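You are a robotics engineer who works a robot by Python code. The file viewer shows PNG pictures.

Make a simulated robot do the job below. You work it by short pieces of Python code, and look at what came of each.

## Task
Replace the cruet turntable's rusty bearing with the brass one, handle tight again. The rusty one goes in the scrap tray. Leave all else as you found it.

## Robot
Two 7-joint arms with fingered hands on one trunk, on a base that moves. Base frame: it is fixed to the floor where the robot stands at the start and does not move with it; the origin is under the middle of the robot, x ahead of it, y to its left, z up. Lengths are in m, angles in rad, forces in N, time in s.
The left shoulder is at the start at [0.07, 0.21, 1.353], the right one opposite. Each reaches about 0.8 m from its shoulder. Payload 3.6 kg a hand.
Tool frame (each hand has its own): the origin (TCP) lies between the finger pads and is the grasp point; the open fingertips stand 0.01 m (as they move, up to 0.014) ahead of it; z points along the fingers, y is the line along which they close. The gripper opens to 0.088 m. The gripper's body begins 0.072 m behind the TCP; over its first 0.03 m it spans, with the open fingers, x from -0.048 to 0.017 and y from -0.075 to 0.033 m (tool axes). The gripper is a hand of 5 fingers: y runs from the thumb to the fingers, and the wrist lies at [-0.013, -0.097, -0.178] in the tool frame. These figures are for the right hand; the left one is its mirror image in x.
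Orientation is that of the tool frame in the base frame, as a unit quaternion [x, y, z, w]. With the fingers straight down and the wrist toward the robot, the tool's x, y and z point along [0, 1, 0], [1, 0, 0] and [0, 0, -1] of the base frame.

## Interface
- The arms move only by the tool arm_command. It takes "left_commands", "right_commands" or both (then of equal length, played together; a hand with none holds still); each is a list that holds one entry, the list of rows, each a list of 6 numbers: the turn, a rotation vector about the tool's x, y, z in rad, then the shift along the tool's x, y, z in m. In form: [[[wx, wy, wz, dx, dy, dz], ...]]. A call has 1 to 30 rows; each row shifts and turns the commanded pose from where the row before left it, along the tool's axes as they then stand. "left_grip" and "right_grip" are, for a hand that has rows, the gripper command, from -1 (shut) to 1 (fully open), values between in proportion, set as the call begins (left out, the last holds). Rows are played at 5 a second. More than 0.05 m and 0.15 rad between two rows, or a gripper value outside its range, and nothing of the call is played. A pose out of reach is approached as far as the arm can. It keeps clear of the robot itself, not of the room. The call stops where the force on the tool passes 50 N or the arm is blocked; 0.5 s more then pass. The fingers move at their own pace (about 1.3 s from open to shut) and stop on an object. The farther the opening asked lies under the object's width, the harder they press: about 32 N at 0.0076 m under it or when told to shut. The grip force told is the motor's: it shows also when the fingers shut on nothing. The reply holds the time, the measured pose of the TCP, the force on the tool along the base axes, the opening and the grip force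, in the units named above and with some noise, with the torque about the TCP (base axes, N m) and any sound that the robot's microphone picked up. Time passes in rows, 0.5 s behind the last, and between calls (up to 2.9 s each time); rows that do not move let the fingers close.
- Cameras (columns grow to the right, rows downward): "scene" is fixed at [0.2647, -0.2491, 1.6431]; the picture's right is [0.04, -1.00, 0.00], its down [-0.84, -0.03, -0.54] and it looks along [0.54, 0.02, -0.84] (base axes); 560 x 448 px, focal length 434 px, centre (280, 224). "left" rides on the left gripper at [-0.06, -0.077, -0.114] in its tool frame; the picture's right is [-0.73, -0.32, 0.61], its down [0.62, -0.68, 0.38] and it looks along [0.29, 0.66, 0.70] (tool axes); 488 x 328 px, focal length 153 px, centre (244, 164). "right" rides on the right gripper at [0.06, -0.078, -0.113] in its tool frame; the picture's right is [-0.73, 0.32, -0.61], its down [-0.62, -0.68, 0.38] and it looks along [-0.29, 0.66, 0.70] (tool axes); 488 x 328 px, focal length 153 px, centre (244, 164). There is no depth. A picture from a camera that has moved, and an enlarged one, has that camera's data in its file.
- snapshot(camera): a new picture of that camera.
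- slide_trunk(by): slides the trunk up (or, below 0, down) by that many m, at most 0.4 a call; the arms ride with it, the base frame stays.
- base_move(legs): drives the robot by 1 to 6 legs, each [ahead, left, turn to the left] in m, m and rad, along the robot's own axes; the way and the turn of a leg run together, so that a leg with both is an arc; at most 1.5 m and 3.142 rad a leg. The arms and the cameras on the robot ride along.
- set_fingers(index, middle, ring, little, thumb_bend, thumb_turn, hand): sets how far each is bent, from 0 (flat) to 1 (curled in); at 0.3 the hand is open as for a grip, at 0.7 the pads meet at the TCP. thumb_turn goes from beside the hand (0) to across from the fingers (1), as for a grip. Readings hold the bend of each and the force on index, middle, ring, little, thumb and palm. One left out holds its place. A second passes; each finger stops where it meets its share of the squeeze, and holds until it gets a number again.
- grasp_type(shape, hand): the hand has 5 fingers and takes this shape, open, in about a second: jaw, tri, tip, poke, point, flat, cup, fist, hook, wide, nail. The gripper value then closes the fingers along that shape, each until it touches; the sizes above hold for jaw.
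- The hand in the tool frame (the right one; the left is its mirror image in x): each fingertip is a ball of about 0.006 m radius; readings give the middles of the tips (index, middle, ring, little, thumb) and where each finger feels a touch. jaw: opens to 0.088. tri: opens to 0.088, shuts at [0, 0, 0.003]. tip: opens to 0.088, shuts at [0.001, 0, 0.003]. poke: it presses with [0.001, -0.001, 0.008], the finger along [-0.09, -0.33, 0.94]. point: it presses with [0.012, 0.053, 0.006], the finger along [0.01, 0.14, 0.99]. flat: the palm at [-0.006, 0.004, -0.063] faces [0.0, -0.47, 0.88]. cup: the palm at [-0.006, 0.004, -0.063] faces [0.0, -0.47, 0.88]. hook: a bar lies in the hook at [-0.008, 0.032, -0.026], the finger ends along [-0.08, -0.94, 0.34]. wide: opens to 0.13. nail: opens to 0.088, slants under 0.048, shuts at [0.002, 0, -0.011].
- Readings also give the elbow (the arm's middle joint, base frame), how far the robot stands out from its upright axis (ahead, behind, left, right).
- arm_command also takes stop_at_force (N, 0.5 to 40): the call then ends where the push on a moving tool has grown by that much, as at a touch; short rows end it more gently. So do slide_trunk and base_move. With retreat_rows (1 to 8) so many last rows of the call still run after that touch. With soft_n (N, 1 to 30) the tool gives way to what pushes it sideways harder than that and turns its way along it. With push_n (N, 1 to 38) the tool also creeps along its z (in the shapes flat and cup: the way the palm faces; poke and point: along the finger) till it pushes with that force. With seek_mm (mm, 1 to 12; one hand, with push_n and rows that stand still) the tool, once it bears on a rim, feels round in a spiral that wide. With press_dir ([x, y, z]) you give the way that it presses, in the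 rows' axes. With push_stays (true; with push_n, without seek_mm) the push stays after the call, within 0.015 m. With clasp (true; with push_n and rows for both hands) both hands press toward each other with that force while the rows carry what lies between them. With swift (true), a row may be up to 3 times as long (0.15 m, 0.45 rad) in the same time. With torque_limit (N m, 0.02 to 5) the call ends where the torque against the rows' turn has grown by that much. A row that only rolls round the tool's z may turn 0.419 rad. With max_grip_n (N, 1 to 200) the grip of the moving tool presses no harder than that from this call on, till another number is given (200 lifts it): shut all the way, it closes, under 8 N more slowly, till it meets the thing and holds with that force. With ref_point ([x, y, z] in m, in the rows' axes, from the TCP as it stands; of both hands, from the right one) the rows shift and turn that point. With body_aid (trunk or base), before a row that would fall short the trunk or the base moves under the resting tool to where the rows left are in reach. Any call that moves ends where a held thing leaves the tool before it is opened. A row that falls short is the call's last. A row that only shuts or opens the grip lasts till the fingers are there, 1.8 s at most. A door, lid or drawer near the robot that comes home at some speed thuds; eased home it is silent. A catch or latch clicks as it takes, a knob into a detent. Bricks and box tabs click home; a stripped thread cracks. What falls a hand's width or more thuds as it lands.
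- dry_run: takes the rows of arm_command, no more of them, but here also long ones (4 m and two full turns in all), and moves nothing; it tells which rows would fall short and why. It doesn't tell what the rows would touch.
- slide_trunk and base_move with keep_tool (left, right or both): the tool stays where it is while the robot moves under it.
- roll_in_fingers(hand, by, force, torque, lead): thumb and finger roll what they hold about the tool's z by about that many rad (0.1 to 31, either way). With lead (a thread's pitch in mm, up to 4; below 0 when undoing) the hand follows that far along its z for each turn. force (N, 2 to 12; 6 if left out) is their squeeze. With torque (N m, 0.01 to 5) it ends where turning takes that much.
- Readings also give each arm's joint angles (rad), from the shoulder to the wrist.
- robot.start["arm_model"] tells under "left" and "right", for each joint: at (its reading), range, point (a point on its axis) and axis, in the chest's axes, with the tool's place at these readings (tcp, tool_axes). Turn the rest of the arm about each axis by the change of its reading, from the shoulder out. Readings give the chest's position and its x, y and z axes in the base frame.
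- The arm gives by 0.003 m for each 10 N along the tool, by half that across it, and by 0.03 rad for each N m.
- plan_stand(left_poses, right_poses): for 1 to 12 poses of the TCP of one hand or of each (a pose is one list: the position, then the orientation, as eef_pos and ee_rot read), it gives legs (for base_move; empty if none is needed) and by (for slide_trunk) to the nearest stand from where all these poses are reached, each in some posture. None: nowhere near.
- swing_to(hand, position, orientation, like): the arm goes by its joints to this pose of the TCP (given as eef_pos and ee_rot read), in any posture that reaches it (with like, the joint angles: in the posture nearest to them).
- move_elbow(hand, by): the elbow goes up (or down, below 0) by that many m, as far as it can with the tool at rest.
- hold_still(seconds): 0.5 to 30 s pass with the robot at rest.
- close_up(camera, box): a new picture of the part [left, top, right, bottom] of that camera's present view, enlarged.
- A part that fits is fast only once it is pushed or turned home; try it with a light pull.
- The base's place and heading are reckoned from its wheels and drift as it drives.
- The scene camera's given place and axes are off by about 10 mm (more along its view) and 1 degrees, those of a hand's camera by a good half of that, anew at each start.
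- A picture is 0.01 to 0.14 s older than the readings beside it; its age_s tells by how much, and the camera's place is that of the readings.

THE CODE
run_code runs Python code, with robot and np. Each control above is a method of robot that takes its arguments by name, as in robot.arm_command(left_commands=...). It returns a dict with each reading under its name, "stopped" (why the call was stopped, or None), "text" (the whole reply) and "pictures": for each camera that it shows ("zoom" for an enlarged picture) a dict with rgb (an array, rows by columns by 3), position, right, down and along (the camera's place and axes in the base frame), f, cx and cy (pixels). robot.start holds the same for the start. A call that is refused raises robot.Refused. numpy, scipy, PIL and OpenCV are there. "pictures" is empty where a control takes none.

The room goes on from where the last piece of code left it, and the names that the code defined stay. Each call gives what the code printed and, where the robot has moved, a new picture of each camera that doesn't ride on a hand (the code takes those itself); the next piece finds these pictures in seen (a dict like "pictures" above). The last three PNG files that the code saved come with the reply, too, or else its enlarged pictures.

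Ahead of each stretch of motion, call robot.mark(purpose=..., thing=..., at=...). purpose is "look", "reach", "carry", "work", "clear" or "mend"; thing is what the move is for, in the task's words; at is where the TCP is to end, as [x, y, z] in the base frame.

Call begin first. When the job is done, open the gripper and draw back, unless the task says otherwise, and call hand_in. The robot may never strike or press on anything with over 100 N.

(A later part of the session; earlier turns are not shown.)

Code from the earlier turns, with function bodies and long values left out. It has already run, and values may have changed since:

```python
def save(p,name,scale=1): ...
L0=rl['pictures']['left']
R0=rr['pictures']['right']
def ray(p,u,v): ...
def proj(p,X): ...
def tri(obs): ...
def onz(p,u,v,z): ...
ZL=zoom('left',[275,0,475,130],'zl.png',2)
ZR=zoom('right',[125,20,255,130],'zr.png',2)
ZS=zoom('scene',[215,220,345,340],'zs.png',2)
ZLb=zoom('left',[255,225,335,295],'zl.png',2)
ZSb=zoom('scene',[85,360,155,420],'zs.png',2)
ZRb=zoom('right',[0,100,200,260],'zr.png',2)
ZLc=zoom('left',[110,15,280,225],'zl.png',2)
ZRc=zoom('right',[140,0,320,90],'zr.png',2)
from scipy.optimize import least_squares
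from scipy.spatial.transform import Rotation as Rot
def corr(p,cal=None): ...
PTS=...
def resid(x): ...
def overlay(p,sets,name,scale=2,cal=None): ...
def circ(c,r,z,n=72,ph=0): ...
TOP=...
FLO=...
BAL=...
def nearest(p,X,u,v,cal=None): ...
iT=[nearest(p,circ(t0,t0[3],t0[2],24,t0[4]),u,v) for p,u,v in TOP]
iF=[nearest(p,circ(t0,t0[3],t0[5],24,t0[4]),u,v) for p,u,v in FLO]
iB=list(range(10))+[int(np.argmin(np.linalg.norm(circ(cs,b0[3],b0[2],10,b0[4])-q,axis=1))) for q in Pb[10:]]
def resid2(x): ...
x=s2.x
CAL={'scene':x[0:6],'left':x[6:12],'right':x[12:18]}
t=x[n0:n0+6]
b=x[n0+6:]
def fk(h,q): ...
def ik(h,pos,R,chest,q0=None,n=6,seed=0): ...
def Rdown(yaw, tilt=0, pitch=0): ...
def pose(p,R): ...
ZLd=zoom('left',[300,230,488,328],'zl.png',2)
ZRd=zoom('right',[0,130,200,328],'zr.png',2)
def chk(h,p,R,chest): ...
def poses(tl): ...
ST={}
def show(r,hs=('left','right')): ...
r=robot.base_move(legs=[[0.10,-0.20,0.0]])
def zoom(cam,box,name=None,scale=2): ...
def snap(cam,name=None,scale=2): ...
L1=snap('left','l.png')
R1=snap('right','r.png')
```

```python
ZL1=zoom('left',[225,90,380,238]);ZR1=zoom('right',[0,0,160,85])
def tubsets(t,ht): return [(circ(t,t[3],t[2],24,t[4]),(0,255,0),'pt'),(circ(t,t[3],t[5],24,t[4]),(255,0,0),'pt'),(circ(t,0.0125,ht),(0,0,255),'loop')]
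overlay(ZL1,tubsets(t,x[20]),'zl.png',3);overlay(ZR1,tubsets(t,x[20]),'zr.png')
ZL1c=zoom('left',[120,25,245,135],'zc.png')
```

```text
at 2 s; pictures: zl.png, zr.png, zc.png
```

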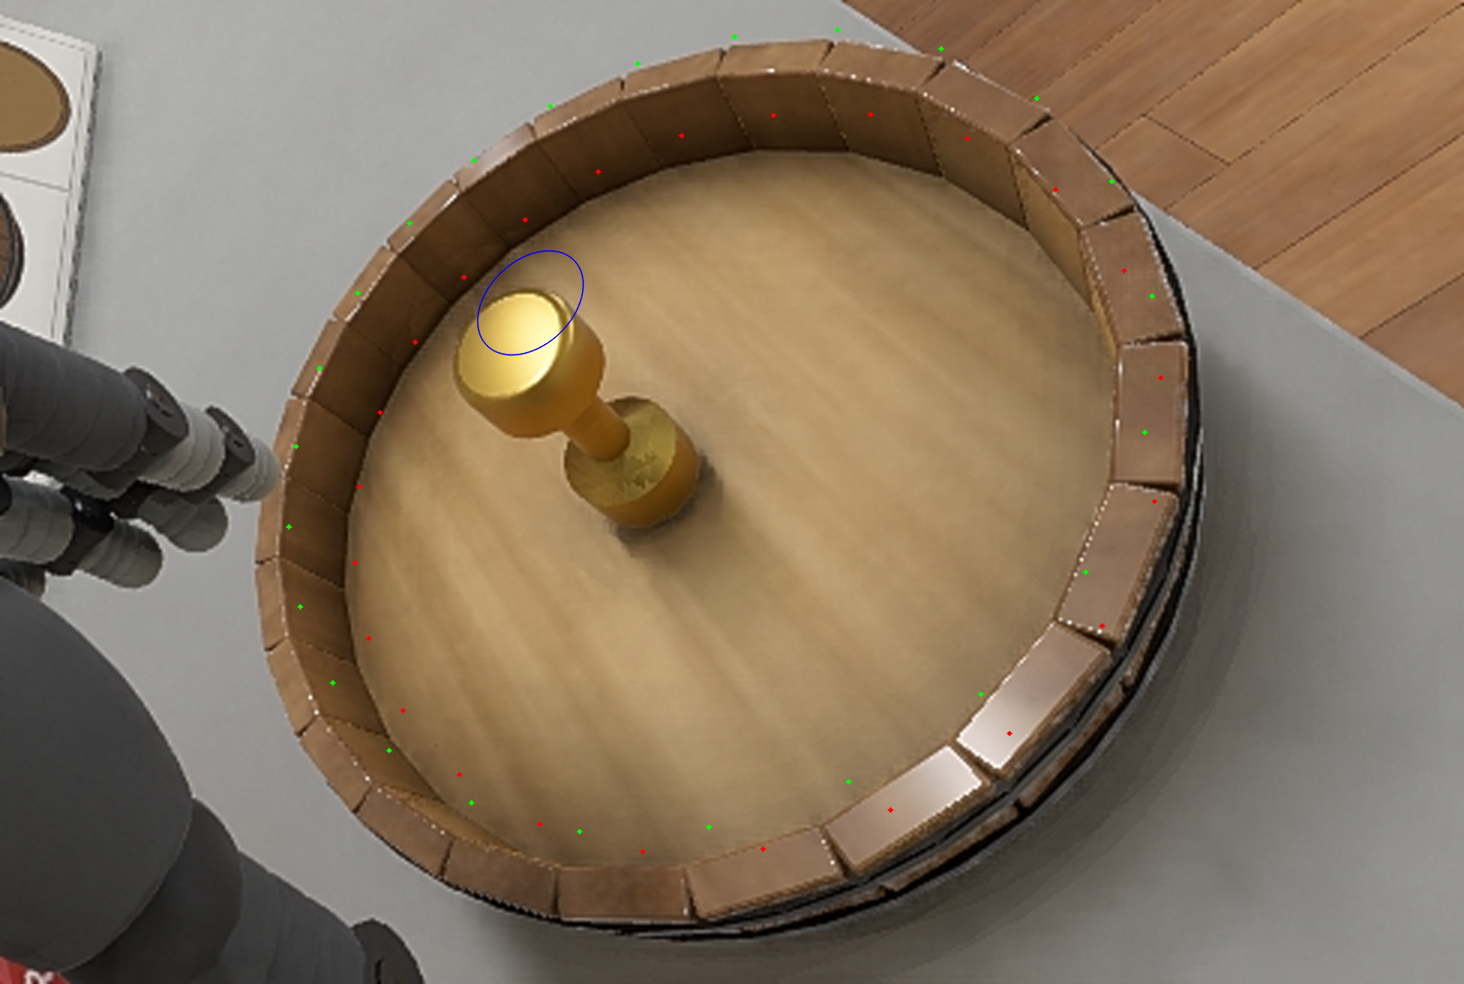

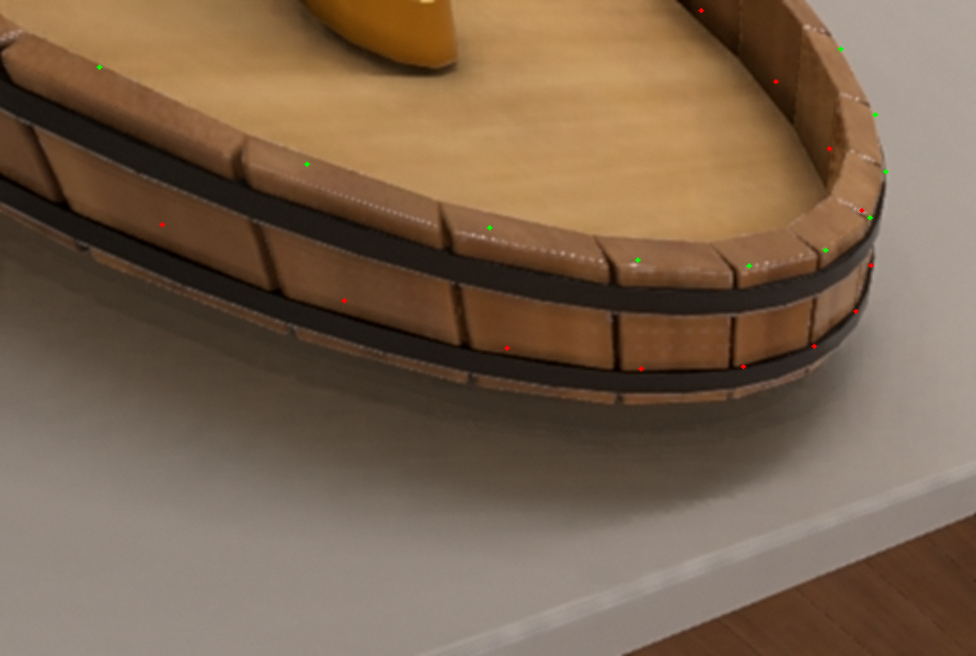

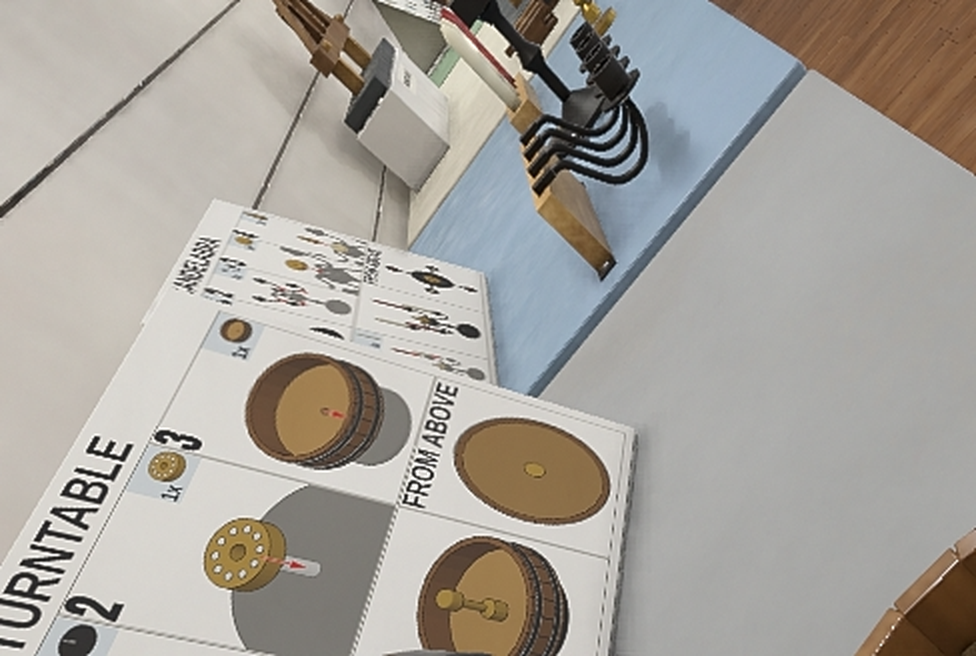

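```python
for p in (ZL,ZLb,ZLc,L0,ZR,ZRb,ZRc,R0,ZLd,ZRd): p['ep']=0
for p in (ZL,ZLb,ZLc,L0,ZLd): p['pid']='L0'
for p in (ZR,ZRb,ZRc,R0,ZRd): p['pid']='R0'
for p in (L1,ZL1,ZL1c): p['pid']='L1'
for p in (R1,ZR1): p['pid']='R1'
CAL['D']=np.zeros(3)
def corr(p,cal=None):
    cal=cal or CAL;c=cal[p['cam']].copy()
    if p.get('pid') in cal: c=c+cal[p['pid']]
    if '_R' not in p:
        R=np.stack([p['right'],p['down'],p['along']],1).astype(float);U,_,Vt=np.linalg.svd(R);p['_R']=U@Vt
    R=p['_R'];R2=R@Rot.from_rotvec(c[3:]).as_matrix();pos=np.array(p['position'])+R@c[:3]
    if p.get('ep')==0 or p['cam']=='scene':
        D=cal['D'];ca,sa=np.cos(D[2]),np.sin(D[2]);Rz=np.array([[ca,-sa,0],[sa,ca,0],[0,0,1]]);R2=Rz@R2;pos=Rz@pos+np.array([D[0],D[1],0])
    q=dict(p);q['position']=pos;q['right'],q['down'],q['along']=R2[:,0],R2[:,1],R2[:,2]
    return q
class BA:
    def __init__(s): s.v={};s.prior={};s.obs=[];s.con=[]
    def var(s,n,x,sig=None):
        s.v[n]=np.array(x,float)
        if sig is not None: s.prior[n]=np.array(sig,float)
    def add(s,p,fn,uv,scale=2,sig=1.2):
        if p['cam']!='scene' and p.get('pid') and p['pid'] not in s.v: s.var(p['pid'],np.zeros(6),[.0005]*3+[.002]*3)
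        s.obs.append((p,fn,np.atleast_2d(np.array(uv,float))/scale,sig))
    def un(s,x):
        d={};i=0
        for n,v in s.v.items(): d[n]=x[i:i+len(v)];i+=len(v)
        return d
    def res(s,x):
        d=s.un(x);r=[d[n]/g for n,g in s.prior.items()];cache={}
        for p,fn,uv,sig in s.obs:
            if id(p) not in cache: cache[id(p)]=corr(p,d)
            r.append(((proj(cache[id(p)],np.atleast_2d(fn(d)))-uv)/sig).ravel())
        for f in s.con: r.append(np.atleast_1d(f(d)))
        return np.concatenate(r)
    def solve(s,pr=True):
        o=least_squares(s.res,np.concatenate(list(s.v.values())),loss='soft_l1',f_scale=2,x_scale='jac')
        s.v={n:v.copy() for n,v in s.un(o.x).items()};s.sd=s.un(np.sqrt(np.diag(np.linalg.pinv(o.jac.T@o.jac))))
        CAL.update(s.v);print('cost',o.cost,'n',len(o.fun))
        if pr:
            for n in (s.v if pr is True else pr): print(n,s.v[n],'+-',s.sd[n])
    def rep(s,last=0):
        for p,fn,uv,sig in s.obs[-last:]:
            e=proj(corr(p,s.v),np.atleast_2d(fn(s.v)))-uv;print(p['cam'],p.get('pid'),len(uv),'mean',e.mean(0),'max',np.abs(e).max().round(2))
B=BA()
B.var('scene',CAL['scene'],[.006,.006,.012,.011,.011,.011]);B.var('left',CAL['left'],[.004]*3+[.0065]*3);B.var('right',CAL['right'],[.004]*3+[.0065]*3);B.var('D',[0,0,0],[.003,.003,.005])
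PTS['htop'].append((ZL1,512*2/3,343*2/3));PTS['cB'].append((ZL1c,636,429));PTS['tfr'].append((ZL1c,808,69));PTS['screw'].append((ZL1c,606,265))
for i,(n,ob) in enumerate(PTS.items()):
    B.var(n,x[18+3*i:21+3*i])
    for p,u,v in ob: B.add(p,lambda d,n=n:d[n],[u,v],2,1.0)
B.var('tub',t);B.var('bear',b)
ftop=lambda I,n='tub':(lambda d:circ(d[n],d[n][3],d[n][2],24,d[n][4])[I])
fflo=lambda I,n='tub':(lambda d:circ(d[n],d[n][3],d[n][5],24,d[n][4])[I])
fbal=lambda I,n='bear':(lambda d:circ(d[n],d[n][3],d[n][2],10,d[n][4])[I])
for O,I,f in((TOP,iT,ftop),(FLO,iF,fflo),(BAL,iB,fbal)):
    for p in (ZS,ZL,ZR,ZLb,ZSb):
        k=[j for j,o in enumerate(O) if o[0] is p]
        if k: B.add(p,f([I[j] for j in k]),[O[j][1:] for j in k],2,1.5)
def addring(p,f,uv,scale,off=(0,0),sig=1.5,n=24):
    X=f(list(range(n)))(B.v);I=[nearest(p,X,(u+off[0])*2/scale,(v+off[1])*2/scale,B.v) for u,v in uv];print(I);B.add(p,f(I),uv,scale,sig)
addring(ZL1,ftop,[(722,76),(822,70),(922,92),(1015,146),(1083,228),(1119,345),(1112,483),(1057,622),(955,740),(822,826),(686,867),(560,866),(454,838),(375,785),(319,713),(289,640),(279,560),(286,480),(308,400),(345,322),(397,251),(461,188),(537,137),(623,100)],3,(18,-38))
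addring(ZL1,fflo,[(752,151),(848,153),(942,176),(1028,229),(663,169),(581,202),(510,248),(449,303),(402,368),(368,438),(348,512),(345,587),(360,664),(389,736)],3,(16,-32))
addring(ZR1,ftop,[(245,135),(440,203),(596,237),(712,243),(788,230),(832,195),(848,150),(838,95),(805,28),(22,33)],2,(42,23),2)
B.con+= [lambda d:(d['cA'][2]-d['cB'][2])/.001,lambda d:(d['cC'][2]-d['cD'][2])/.001,lambda d:(d['cA'][2]-d['tfr'][2]-.002)/.002,lambda d:(d['htop'][:2]-d['tub'][:2])/.0005,lambda d:(d['bear'][2]-d['cA'][2]-.010)/.003]
B.solve();B.rep(8)
```

```text
[4, 5, 6, 7, 8, 9, 10, 11, 12, 13, 14, 15, 16, 17, 18, 19, 20, 21, 22, 23, 0, 1, 2, 3]
[4, 5, 6, 7, 3, 2, 1, 0, 23, 22, 21, 20, 19, 18]
[10, 9, 8, 7, 6, 5, 4, 3, 2, 11]
cost 53.794394181174425 n 359
scene [ 0.0035  0.0016 -0.0058  0.0059  0.0051 -0.0143] +- [0.0039 0.004  0.0068 0.0032 0.0039 0.0042]
left [ 0.007  -0.0024  0.0004  0.0012  0.0031  0.006 ] +- [0.0038 0.0031 0.0032 0.0033 0.0029 0.0037]
right [-0.0035 -0.008  -0.0036  0.0039  0.0023 -0.0038] +- [0.003  0.0043 0.0032 0.0035 0.0033 0.0041]
D [-0.002   0.0038  0.0021] +- [0.0017 0.0025 0.0024]
htop [ 0.647  -0.2413  0.9115] +- [0.0037 0.0039 0.0042]
L0 [ 0.0003  0.0003  0.0005 -0.0003  0.0005  0.0017] +- [0.0005 0.0005 0.0006 0.0017 0.0018 0.002 ]
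R0 [-0.      0.     -0.     -0.0001 -0.0001 -0.0013] +- [0.0005 0.0005 0.0005 0.0017 0.0018 0.0019]
L1 [-0.0002 -0.0003 -0.0005  0.0004 -0.0002 -0.001 ] +- [0.0005 0.0005 0.0005 0.0017 0.0018 0.0019]
cA [0.8234 0.0229 0.8036] +- [0.0057 0.0062 0.0055]
cB [ 1.2126 -0.1262  0.8038] +- [0.0106 0.0059 0.0055]
cC [0.8758 0.1599 1.0606] +- [0.0068 0.0076 0.0038]
cD [1.2605 0.0083 1.0604] +- [0.0115 0.0072 0.0039]
tfr [ 1.4429 -0.4085  0.8008] +- [0.0142 0.006  0.0057]
screw [ 1.5408 -0.1687  0.8028] +- [0.0165 0.0068 0.0062]
tub [ 0.6472 -0.241   0.8699  0.1006  0.1526  0.8384] +- [0.0037 0.0039 0.0044 0.0012 0.0047 0.0047]
bear [ 0.4271  0.0457  0.813   0.0187 -0.1842] +- [0.0038 0.006  0.0056 0.0003 0.0072]
R1 [-0.     -0.0001 -0.      0.0004  0.0003  0.0009] +- [0.0005 0.0005 0.0005 0.0017 0.0018 0.0018]
scene None 8 mean [ 0.1995 -0.1342] max 0.91
left L0 9 mean [ 0.699  -0.2838] max 3.47
right R0 5 mean [-1.1847 -0.2637] max 2.09
left L0 10 mean [0.1027 0.0006] max 0.42
scene None 7 mean [-0.0995 -0.0988] max 1.15
left L1 24 mean [-0.3216 -0.2115] max 1.68
left L1 14 mean [0.6566 0.0804] max 1.61
right R1 10 mean [ 0.0078 -0.1069] max 2.28
at 2 s; pictures: none, as the robot has not moved
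```

```python
def TP(h,r=None):
    r=r or ST;return np.array(r[h+'_eef_pos']),Rot.from_quat(r[h+'_ee_rot']).as_matrix()
def sph(p,c,r=0.006):
    o=corr(p)['position'];d=(c-o)/np.linalg.norm(c-o);a=np.cross(d,[0,0,1.]);a/=np.linalg.norm(a);b_=np.cross(d,a);an=np.arange(36)*np.pi/18
    return c+r*(np.outer(np.cos(an),a)+np.outer(np.sin(an),b_))
def tipsW(h,r=None):
    r=r or ST;p,R=TP(h,r);return p+np.array(r[h+'_fingertips'])@R.T
rr=robot.close_up(camera='left',box=[180,135,290,275]);print([k for k in rr.keys()])
ZLf=rr['pictures']['zoom'];ZLf['cam']='left';ZLf['pid']='L1'
overlay(ZLf,[(sph(ZLf,c),(0,255,0),'loop') for c in tipsW('left')],'zl.png',3)
ZRf=zoom('right',[200,135,310,275]);ZRf['pid']='R1'
overlay(ZRf,[(sph(ZRf,c),(0,255,0),'loop') for c in tipsW('right')],'zr.png',3)
```

```text
['stopped', 'text', '2.34 times; it has an f, cx and cy of its own', 'pictures']
at 2 s; pictures: zl.png, zr.png
```

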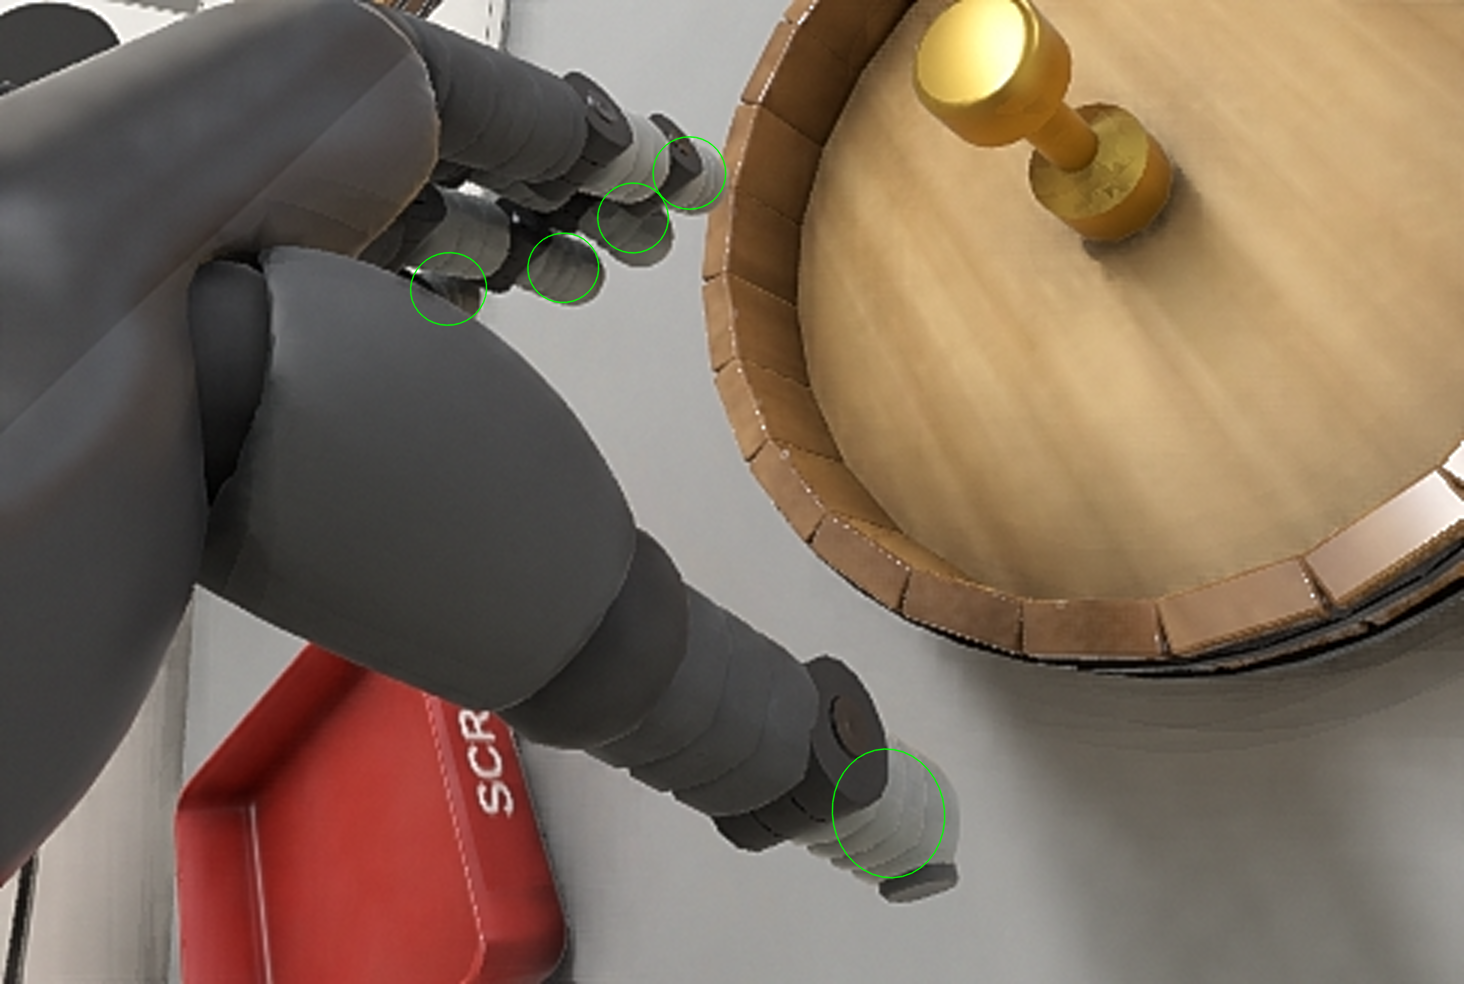

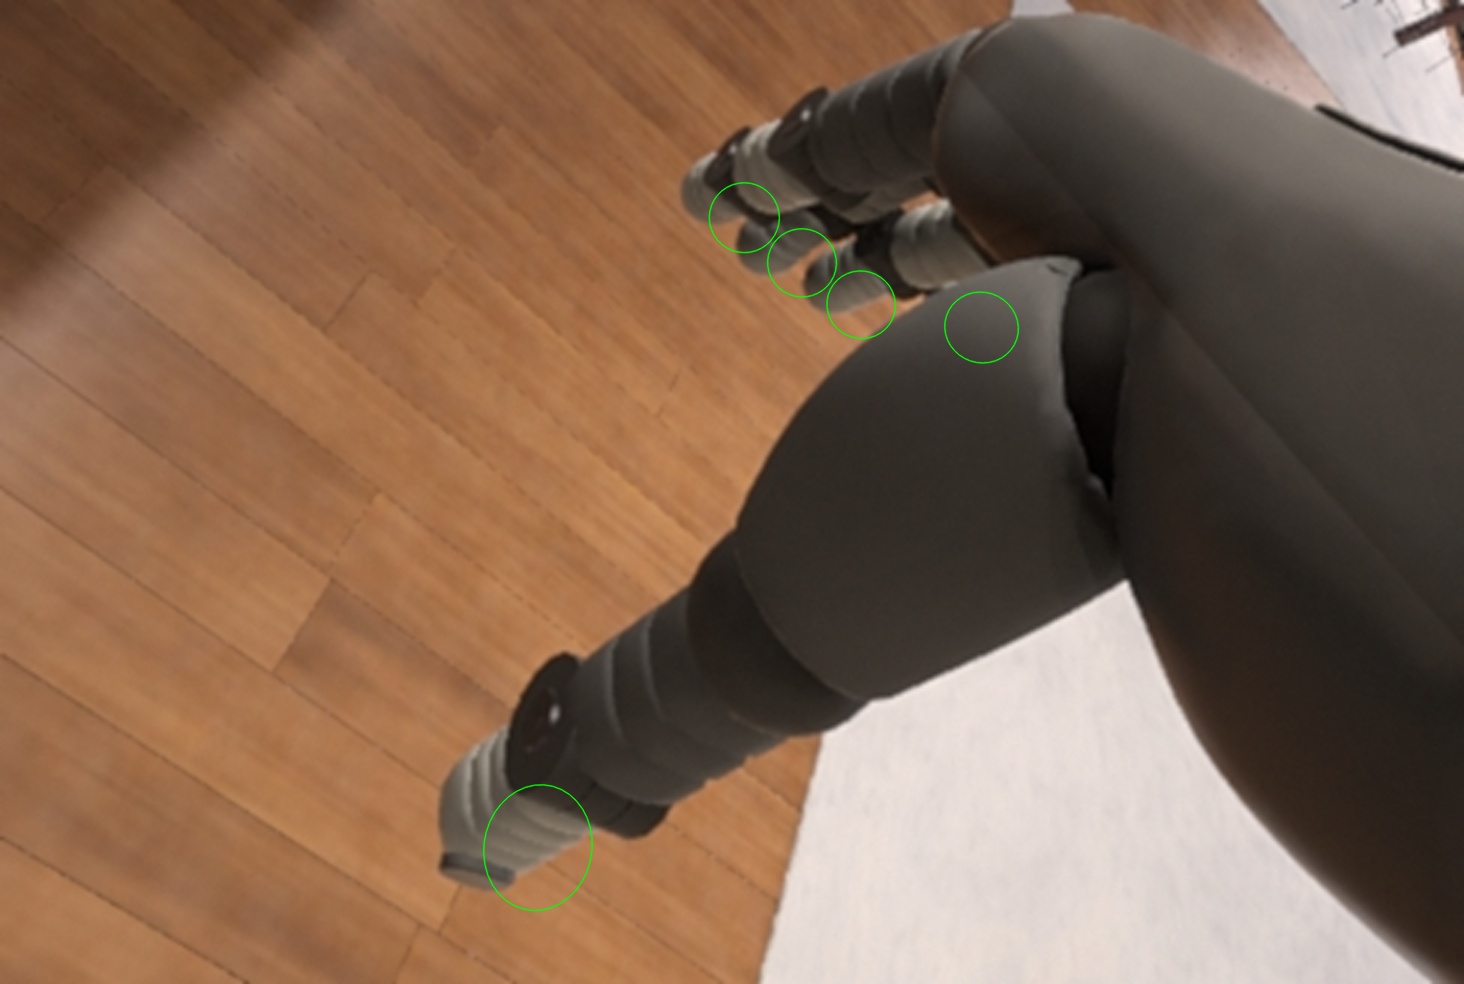

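```python
TL=tipsW('left')[[0,1,2,4]];TR=tipsW('right')[[0,1,2,4]]
B.add(ZLf,lambda d:TL,[(694,178),(640,232),(570,270),(897,808)],3,1.8)
B.add(ZRf,lambda d:TR,[(714,190),(768,240),(838,279),(499,808)],3,1.8)
B.solve(['scene','left','right','D','htop','tub','bear','cA']);B.rep(6)
```

```text
cost 59.278764376799366 n 375
scene [ 0.0064 -0.0016 -0.0175  0.0067  0.0059 -0.014 ] +- [0.003  0.0028 0.0025 0.0031 0.0033 0.0026]
left [ 0.0061 -0.0032 -0.0013  0.0018  0.0034  0.0061] +- [0.0007 0.0008 0.0013 0.0025 0.0025 0.0026]
right [ 0.0011 -0.0041 -0.0048  0.0041  0.0022 -0.0028] +- [0.0008 0.0008 0.0012 0.0028 0.0028 0.0024]
D [-0.0035  0.0071  0.0023] +- [0.0012 0.0016 0.0024]
htop [ 0.6493 -0.2416  0.9108] +- [0.0013 0.0009 0.0015]
tub [ 0.6496 -0.2413  0.8685  0.1023  0.1523  0.8365] +- [0.0012 0.0008 0.0016 0.0005 0.0029 0.0018]
bear [ 0.4258  0.0502  0.8108  0.019  -0.1845] +- [0.0012 0.0023 0.0033 0.0002 0.0062]
cA [0.8289 0.027  0.8012] +- [0.0028 0.0024 0.0029]
scene None 7 mean [-0.1157 -0.0946] max 1.11
left L1 24 mean [-0.2989 -0.2373] max 1.65
left L1 14 mean [0.6463 0.0686] max 1.6
right R1 10 mean [-0.056  -0.1158] max 2.33
left L1 4 mean [-0.0638 -0.1257] max 2.84
right R1 4 mean [0.3674 0.2828] max 2.22
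at 2 s; pictures: none, as the robot has not moved
```

```python
from scipy.spatial.transform import Slerp
from scipy.interpolate import PchipInterpolator
def path(p0,R0,wps,n=None,v=0.03,w=0.11,ease=True):
    # smooth path through waypoints [(p,R)...]; returns list of poses
    P=np.array([p0]+[np.array(q[0],float) for q in wps]);Rs=Rot.from_matrix([R0]+[q[1] for q in wps])
    seg=[max(np.linalg.norm(P[i+1]-P[i])/v,(Rs[i].inv()*Rs[i+1]).magnitude()/w,1e-3) for i in range(len(P)-1)]
    s=np.r_[0,np.cumsum(seg)]
    if n is None: n=max(2,int(np.ceil(s[-1]*(1.25 if ease else 1))))
    u=np.arange(1,n+1)/n
    if ease: u=0.5*u+0.5*(u*u*(3-2*u))
    u=np.clip(u*s[-1],0,s[-1])
    pp=PchipInterpolator(s,P)(u) if len(P)>2 else P[0]+np.outer(u/s[-1],P[1]-P[0])
    return list(zip(pp,Slerp(s,Rs)(u).as_matrix()))
def rows_of(p0,R0,ps):
    rows=[];p,R=p0,R0
    for q,Q in ps:
        rows.append([float(a) for a in np.r_[Rot.from_matrix(R.T@Q).as_rotvec(),R.T@(q-p)]]);p,R=q,Q
    return rows
def plan(h,wps,**k):
    p0,R0=TP(h);return rows_of(p0,R0,path(p0,R0,wps,**k))
def grip(w): return float(np.clip(-1+2*w/0.088,-1,1))
def go(h,wps,g=None,n=None,v=0.03,w=0.11,ease=True,pad=0,**k):
    rows=plan(h,wps,n=n,v=v,w=w,ease=ease)+[[0]*6]*pad
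    a={h+'_commands':[rows]}
    if g is not None:a[h+'_grip']=g
    r=robot.arm_command(**a,**k);show(r,(h,));p,R=TP(h)
    print('  err mm',((p-np.array(wps[-1][0]))*1000).round(1),'rot',Rot.from_matrix(R@wps[-1][1].T).as_rotvec().round(4))
    return r
H=np.array([0.6495,-0.2415]);RH=Rdown(-0.5)
rows=plan('left',[([*H,0.932],RH)])
print(len(rows),robot.dry_run(left_commands=[rows])['text'])
print(robot.dry_run(left_commands=[[[0,0,1.0,0.05,0,0]]]))
```

```text
6 every row is in reach
left fingertips at the last pose, as now bent (base frame): [[0.688, -0.267, 0.931], [0.696, -0.255, 0.93], [0.702, -0.243, 0.933], [0.707, -0.23, 0.949], [0.603, -0.215, 0.932]]
{'stopped': None, 'text': 'every row is in reach\nleft fingertips at the last pose, as now bent (base frame): [[0.595, -0.183, 0.959], [0.607, -0.176, 0.958], [0.619, -0.169, 0.961], [0.629, -0.16, 0.977], [0.545, -0.097, 0.96]]', 'every row is in reach': '', 'left fingertips at the last pose, as now bent (base frame)': [[0.595, -0.183, 0.959], [0.607, -0.176, 0.958], [0.619, -0.169, 0.961], [0.629, -0.16, 0.977], [0.545, -0.097, 0.96]], 'pictures': {}}
at 2 s; pictures: scene
```

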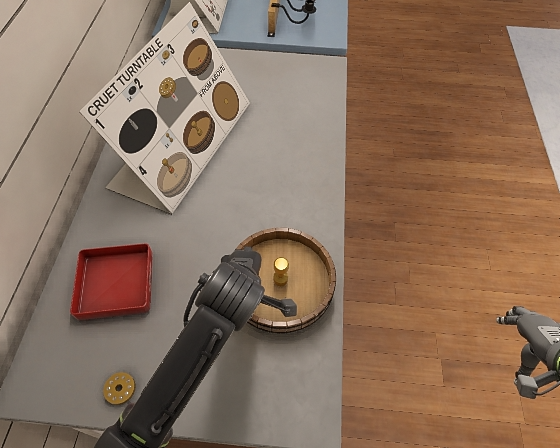

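```python
r=robot.snapshot(camera='left');print(r['text'])
p,R=TP('left');print('from ST',p+R@np.array([-0.06,-0.077,-0.114]))
for q in (L0,L1,ZL1,ZL1c,ZLf,r['pictures']['left']): print(q['position'],q['along'],q['right'])
p,R=TP('left',robot.start);print('start',R.T@(np.array(L0['position'])-p),R.T@np.array(L0['along']),R.T@np.array(L0['right']))
p,R=TP('left');print('now',R.T@(np.array(L1['position'])-p),R.T@np.array(L1['along']),R.T@np.array(L1['right']))
p,R=TP('right',robot.start);print('start',R.T@(np.array(R0['position'])-p),R.T@np.array(R0['along']),R.T@np.array(R0['right']))
p,R=TP('right');print('now',R.T@(np.array(R1['position'])-p),R.T@np.array(R1['along']),R.T@np.array(R1['right']))
print(robot.dry_run(left_commands=[[[0,0,0,0,0,0]]])['text'],tipsW('left'))
```

```text
taken
from ST [ 0.4984 -0.2519  1.0746]
[ 0.4003 -0.0567  1.075 ] [ 0.6563  0.2901 -0.6966] [-0.3236 -0.7257 -0.6072]
[ 0.4978 -0.2519  1.0734] [ 0.6543  0.2946 -0.6966] [-0.3238 -0.7233 -0.6099]
[ 0.4978 -0.2519  1.0734] [ 0.6543  0.2946 -0.6966] [-0.3238 -0.7233 -0.6099]
[ 0.4978 -0.2519  1.0734] [ 0.6543  0.2946 -0.6966] [-0.3238 -0.7233 -0.6099]
[ 0.4978 -0.2519  1.0734] [ 0.6543  0.2946 -0.6966] [-0.3238 -0.7233 -0.6099]
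[ 0.4978 -0.2519  1.0734] [ 0.6543  0.2946 -0.6966] [-0.3238 -0.7233 -0.6099]
start [-0.0592 -0.0758 -0.116 ] [0.2891 0.6553 0.6979] [-0.7266 -0.3245  0.6057]
now [-0.06   -0.0776 -0.1128] [0.2926 0.6563 0.6956] [-0.725  -0.3221  0.6088]
start [ 0.0597 -0.0785 -0.1133] [-0.2894  0.6595  0.6937] [-0.7261  0.3211 -0.6081]
now [ 0.0616 -0.0788 -0.113 ] [-0.2888  0.6582  0.6951] [-0.7258  0.3231 -0.6074]
every row is in reach
left fingertips at the last pose, as now bent (base frame): [[0.622, -0.194, 0.959], [0.623, -0.18, 0.958], [0.623, -0.166, 0.961], [0.621, -0.153, 0.977], [0.523, -0.189, 0.96]] [[ 0.6233 -0.1971  0.9586]
 [ 0.6257 -0.1831  0.9577]
 [ 0.6249 -0.1683  0.9608]
 [ 0.6233 -0.1562  0.9758]
 [ 0.5251 -0.1912  0.9595]]
at 2 s; pictures: scene
```

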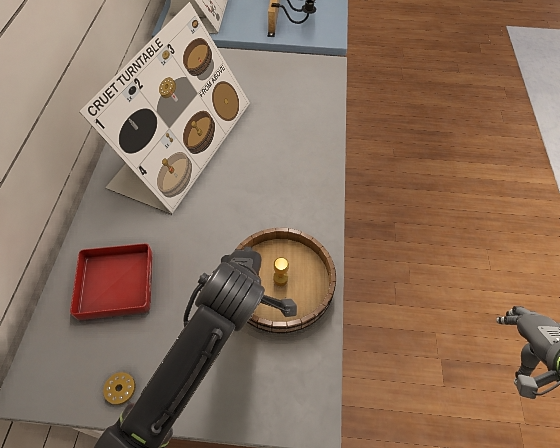

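```python
NOM={'left':dict(position=np.array([-0.0598,-0.077,-0.1142]),along=np.array([0.2908,0.6558,0.6967]),right=np.array([-0.7258,-0.3233,0.6072])),
     'right':dict(position=np.array([0.0602,-0.0783,-0.1131]),along=np.array([-0.2891,0.6588,0.6944]),right=np.array([-0.726,0.3221,-0.6077]))}
for h in NOM: NOM[h]['down']=np.cross(NOM[h]['along'],NOM[h]['right'])
def intool(p):
    q={k:v for k,v in p.items() if k not in('_R','pid','ep')};q.update(NOM[p['cam']]);return q
B.obs=B.obs[:-2]
ZLft,ZRft=intool(ZLf),intool(ZRf)
TLt=np.array(ST['left_fingertips'])[[0,1,2,4]];TRt=np.array(ST['right_fingertips'])[[0,1,2,4]]
B.add(ZLft,lambda d:TLt,[(694,178),(640,232),(570,270),(897,808)],3,1.8)
B.add(ZRft,lambda d:TRt,[(714,190),(768,240),(838,279),(499,808)],3,1.8)
for n in ('L0','R0','L1','R1'): B.prior[n]=np.array([.0008]*3+[.002]*3)
B.solve(['scene','left','right','D','htop','tub','bear','cA'])
H=B.v['tub'][:2].copy()
robot.mark(purpose='reach',thing='handle of the cruet turntable',at=[*map(float,H),0.905])
r=robot.grasp_type(shape='tip',hand='left');show(r,('left',));print(r['left_fingertips'],r['left_bend'])
r=go('left',[([*H,0.930],RH)],g=grip(0.052),n=7);print(r['left_fingertips'])
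L2=snap('left','l.png');L2['pid']='L2'
ZL2=zoom('left',[190,115,330,245]);ZL2['pid']='L2';t=B.v['tub']
overlay(ZL2,tubsets(t,B.v['htop'][2])+[(sph(ZL2,c),(0,255,0),'loop') for c in tipsW('left')],'zl.png',3)
```

```text
cost 56.037946088691214 n 375
scene [ 0.0051  0.0005 -0.014   0.007   0.0066 -0.0141] +- [0.003  0.0028 0.0028 0.0031 0.0033 0.0027]
left [ 0.0066 -0.0027 -0.0016  0.0023  0.0039  0.006 ] +- [0.0006 0.0007 0.0012 0.0025 0.0026 0.0027]
right [-0.0002 -0.0046 -0.0049  0.0035  0.0029 -0.0025] +- [0.0006 0.0007 0.0011 0.0028 0.0029 0.0028]
D [-0.0028  0.0056  0.0024] +- [0.0014 0.0018 0.0024]
htop [ 0.648  -0.2422  0.9113] +- [0.0015 0.0012 0.0016]
tub [ 0.6482 -0.242   0.8693  0.1017  0.1519  0.8375] +- [0.0015 0.0012 0.0017 0.0005 0.0032 0.0019]
bear [ 0.4259  0.0478  0.8115  0.0189 -0.1848] +- [0.0015 0.0025 0.0033 0.0002 0.0063]
cA [0.8266 0.0246 0.8023] +- [0.0031 0.0027 0.003 ]
t 3.1 stopped: None
left pos [0.5723, -0.1895, 0.9618] rot [0.706, 0.708, 0.0, -0.001] F [-0.2, 0.8, -0.2] T [0.01, -0.01, 0.04] open 0.0881 grip 0.0
[[-0.0011, 0.0488, 0.0024], [0.0073, -0.0028, -0.0383], [0.0212, -0.0062, -0.0439], [0.0313, -0.0073, -0.0467], [0.0004, -0.05, 0.0012]] [0.3, 0.92, 0.93, 0.92, 0.33, 0.97]
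t 5.8 stopped: None
left pos [0.6482, -0.2423, 0.929] rot [0.86, 0.511, -0.001, -0.003] F [-0.1, 0.1, 0.2] T [0.01, 0.02, -0.05] open 0.0498 grip 0.0
  | left joints allow a turn about the tool's z of: [1.222, -0.698]
  err mm [-0.  -0.3 -1. ] rot [0.0041 0.0048 0.0015]
[[-0.0006, 0.0318, 0.0039], [0.0086, -0.0033, -0.0404], [0.0212, -0.0053, -0.0461], [0.0305, -0.0063, -0.0524], [0.0002, -0.0337, 0.0026]]
at 6 s; pictures: scene, l.png, zl.png
```

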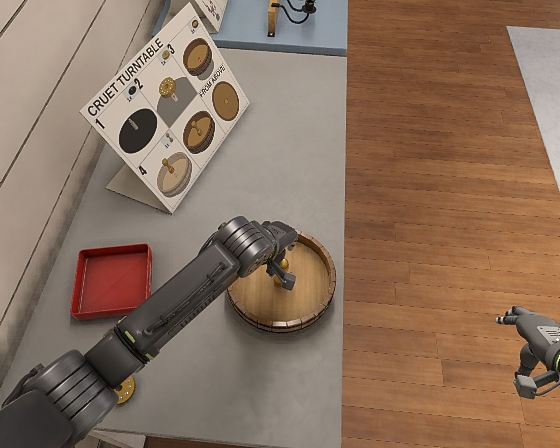

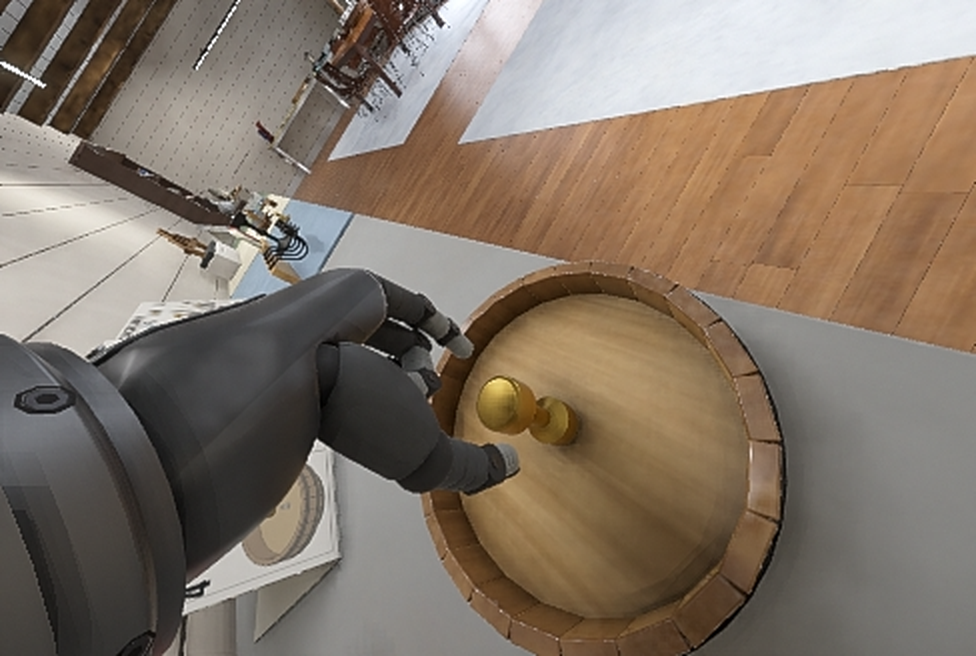

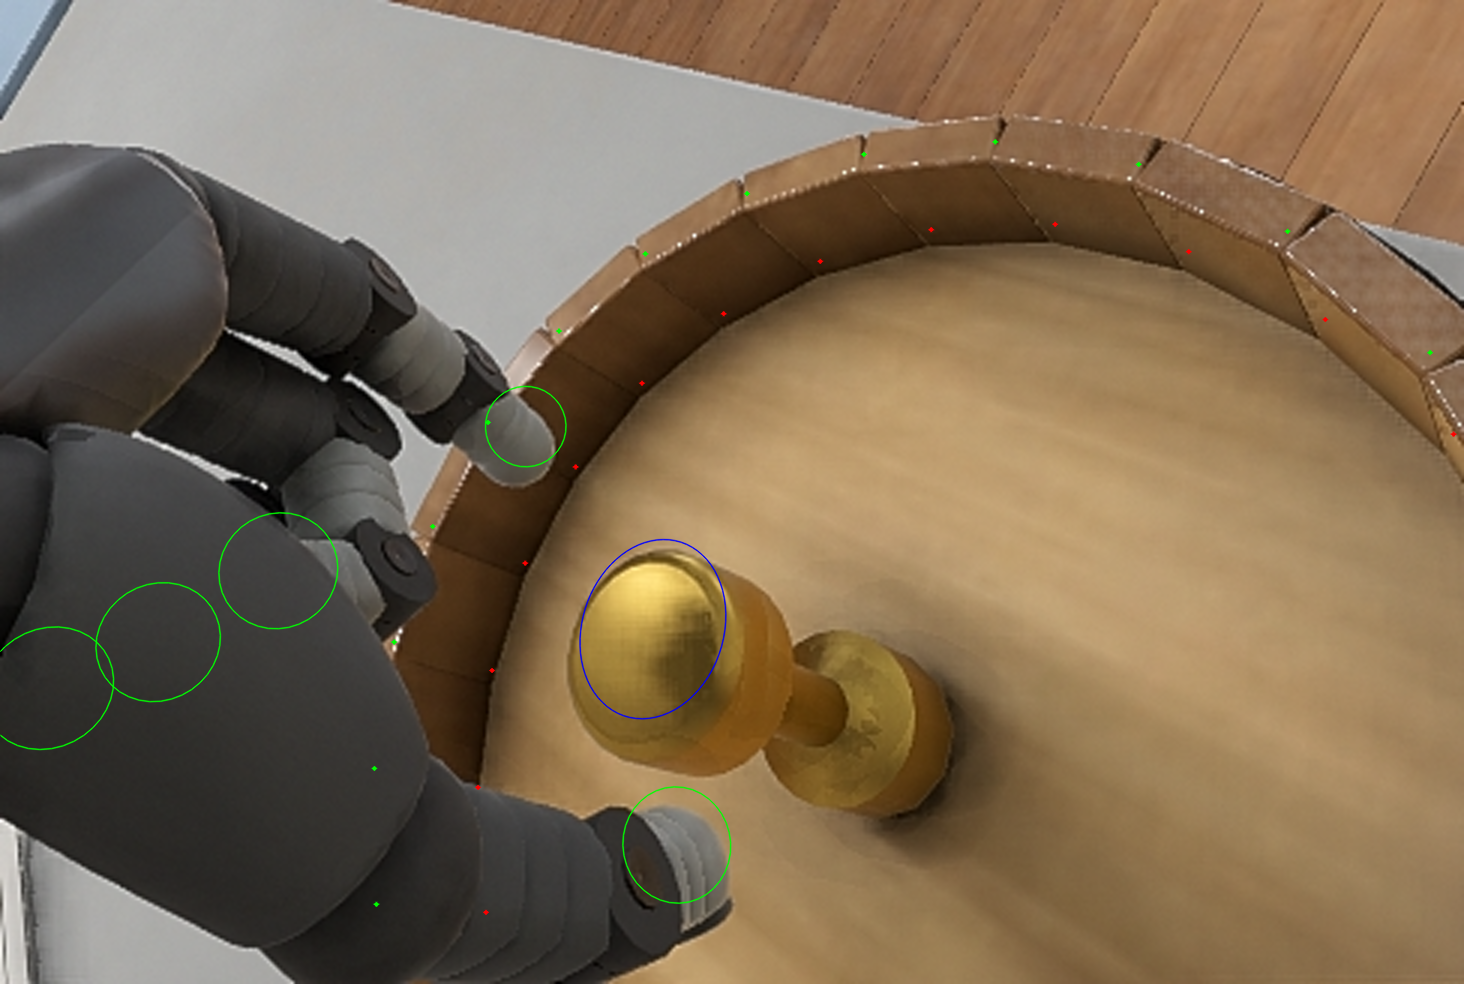

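```python
addring(ZL2,ftop,[(642,268),(743,209),(862,172),(993,160),(1135,181),(1283,251),(1424,375),(557,344)],3,(3,-16))
addring(ZL2,fflo,[(725,326),(818,277),(929,246),(1052,242),(1184,269),(1318,336),(641,397),(574,480),(523,577),(490,683)],3,(2,-14))
ZL2b=zoom('left',[200,225,400,328]);ZL2b['pid']='L2'
B.solve(['left','htop','tub','L2','L1']);t=B.v['tub']
overlay(ZL2b,tubsets(t,B.v['htop'][2]),'zl2.png',3)
def cam2tool(p,X):
    q=corr(p);Rq=np.stack([q['right'],q['down'],q['along']],1);Xc=(np.atleast_2d(X)-q['position'])@Rq
    n=corr(intool(p));Rn=np.stack([n['right'],n['down'],n['along']],1);return n['position']+Xc@Rn.T
print('handle top / foot in tool',cam2tool(ZL2,[[*t[:2],B.v['htop'][2]],[*t[:2],t[5]]]))
ZL2t=intool(ZL2)
def spht(p,c,r=0.006): return sph(p,np.array(c),r)
overlay(ZL2t,[(spht(ZL2t,c),(0,255,0),'loop') for c in np.array(ST['left_fingertips'])[[0,4]]]+[(cam2tool(ZL2,circ(t,rr_,z)),(0,0,255),'loop') for rr_,z in[(0.0125,B.v['htop'][2]),(0.015,B.v['htop'][2]-.003),(0.015,B.v['htop'][2]-.015),(0.015,t[5]),(0.015,t[5]+.018)]],'zl.png',3)
```

```text
[3, 4, 5, 6, 7, 8, 9, 2]
[3, 4, 5, 6, 7, 8, 2, 1, 0, 23]
cost 60.738390880057516 n 417
left [ 0.0066 -0.0026 -0.0009  0.002   0.0031  0.0052] +- [0.0005 0.0006 0.0011 0.0025 0.0024 0.0026]
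htop [ 0.6488 -0.2403  0.9098] +- [0.0013 0.0009 0.0015]
tub [ 0.6491 -0.24    0.8676  0.1021  0.1536  0.8356] +- [0.0013 0.0009 0.0016 0.0005 0.0031 0.0018]
L2 [ 0.     -0.0006 -0.0001  0.0023  0.0001 -0.0006] +- [0.0005 0.0005 0.0005 0.0021 0.0018 0.0019]
L1 [-0.0007  0.0001 -0.0002 -0.0011 -0.0007 -0.0007] +- [0.0006 0.0006 0.0006 0.0017 0.0017 0.0018]
handle top / foot in tool [[0.0009 0.0008 0.0193]
 [0.0009 0.0008 0.0935]]
at 6 s; pictures: zl2.png, zl.png
```

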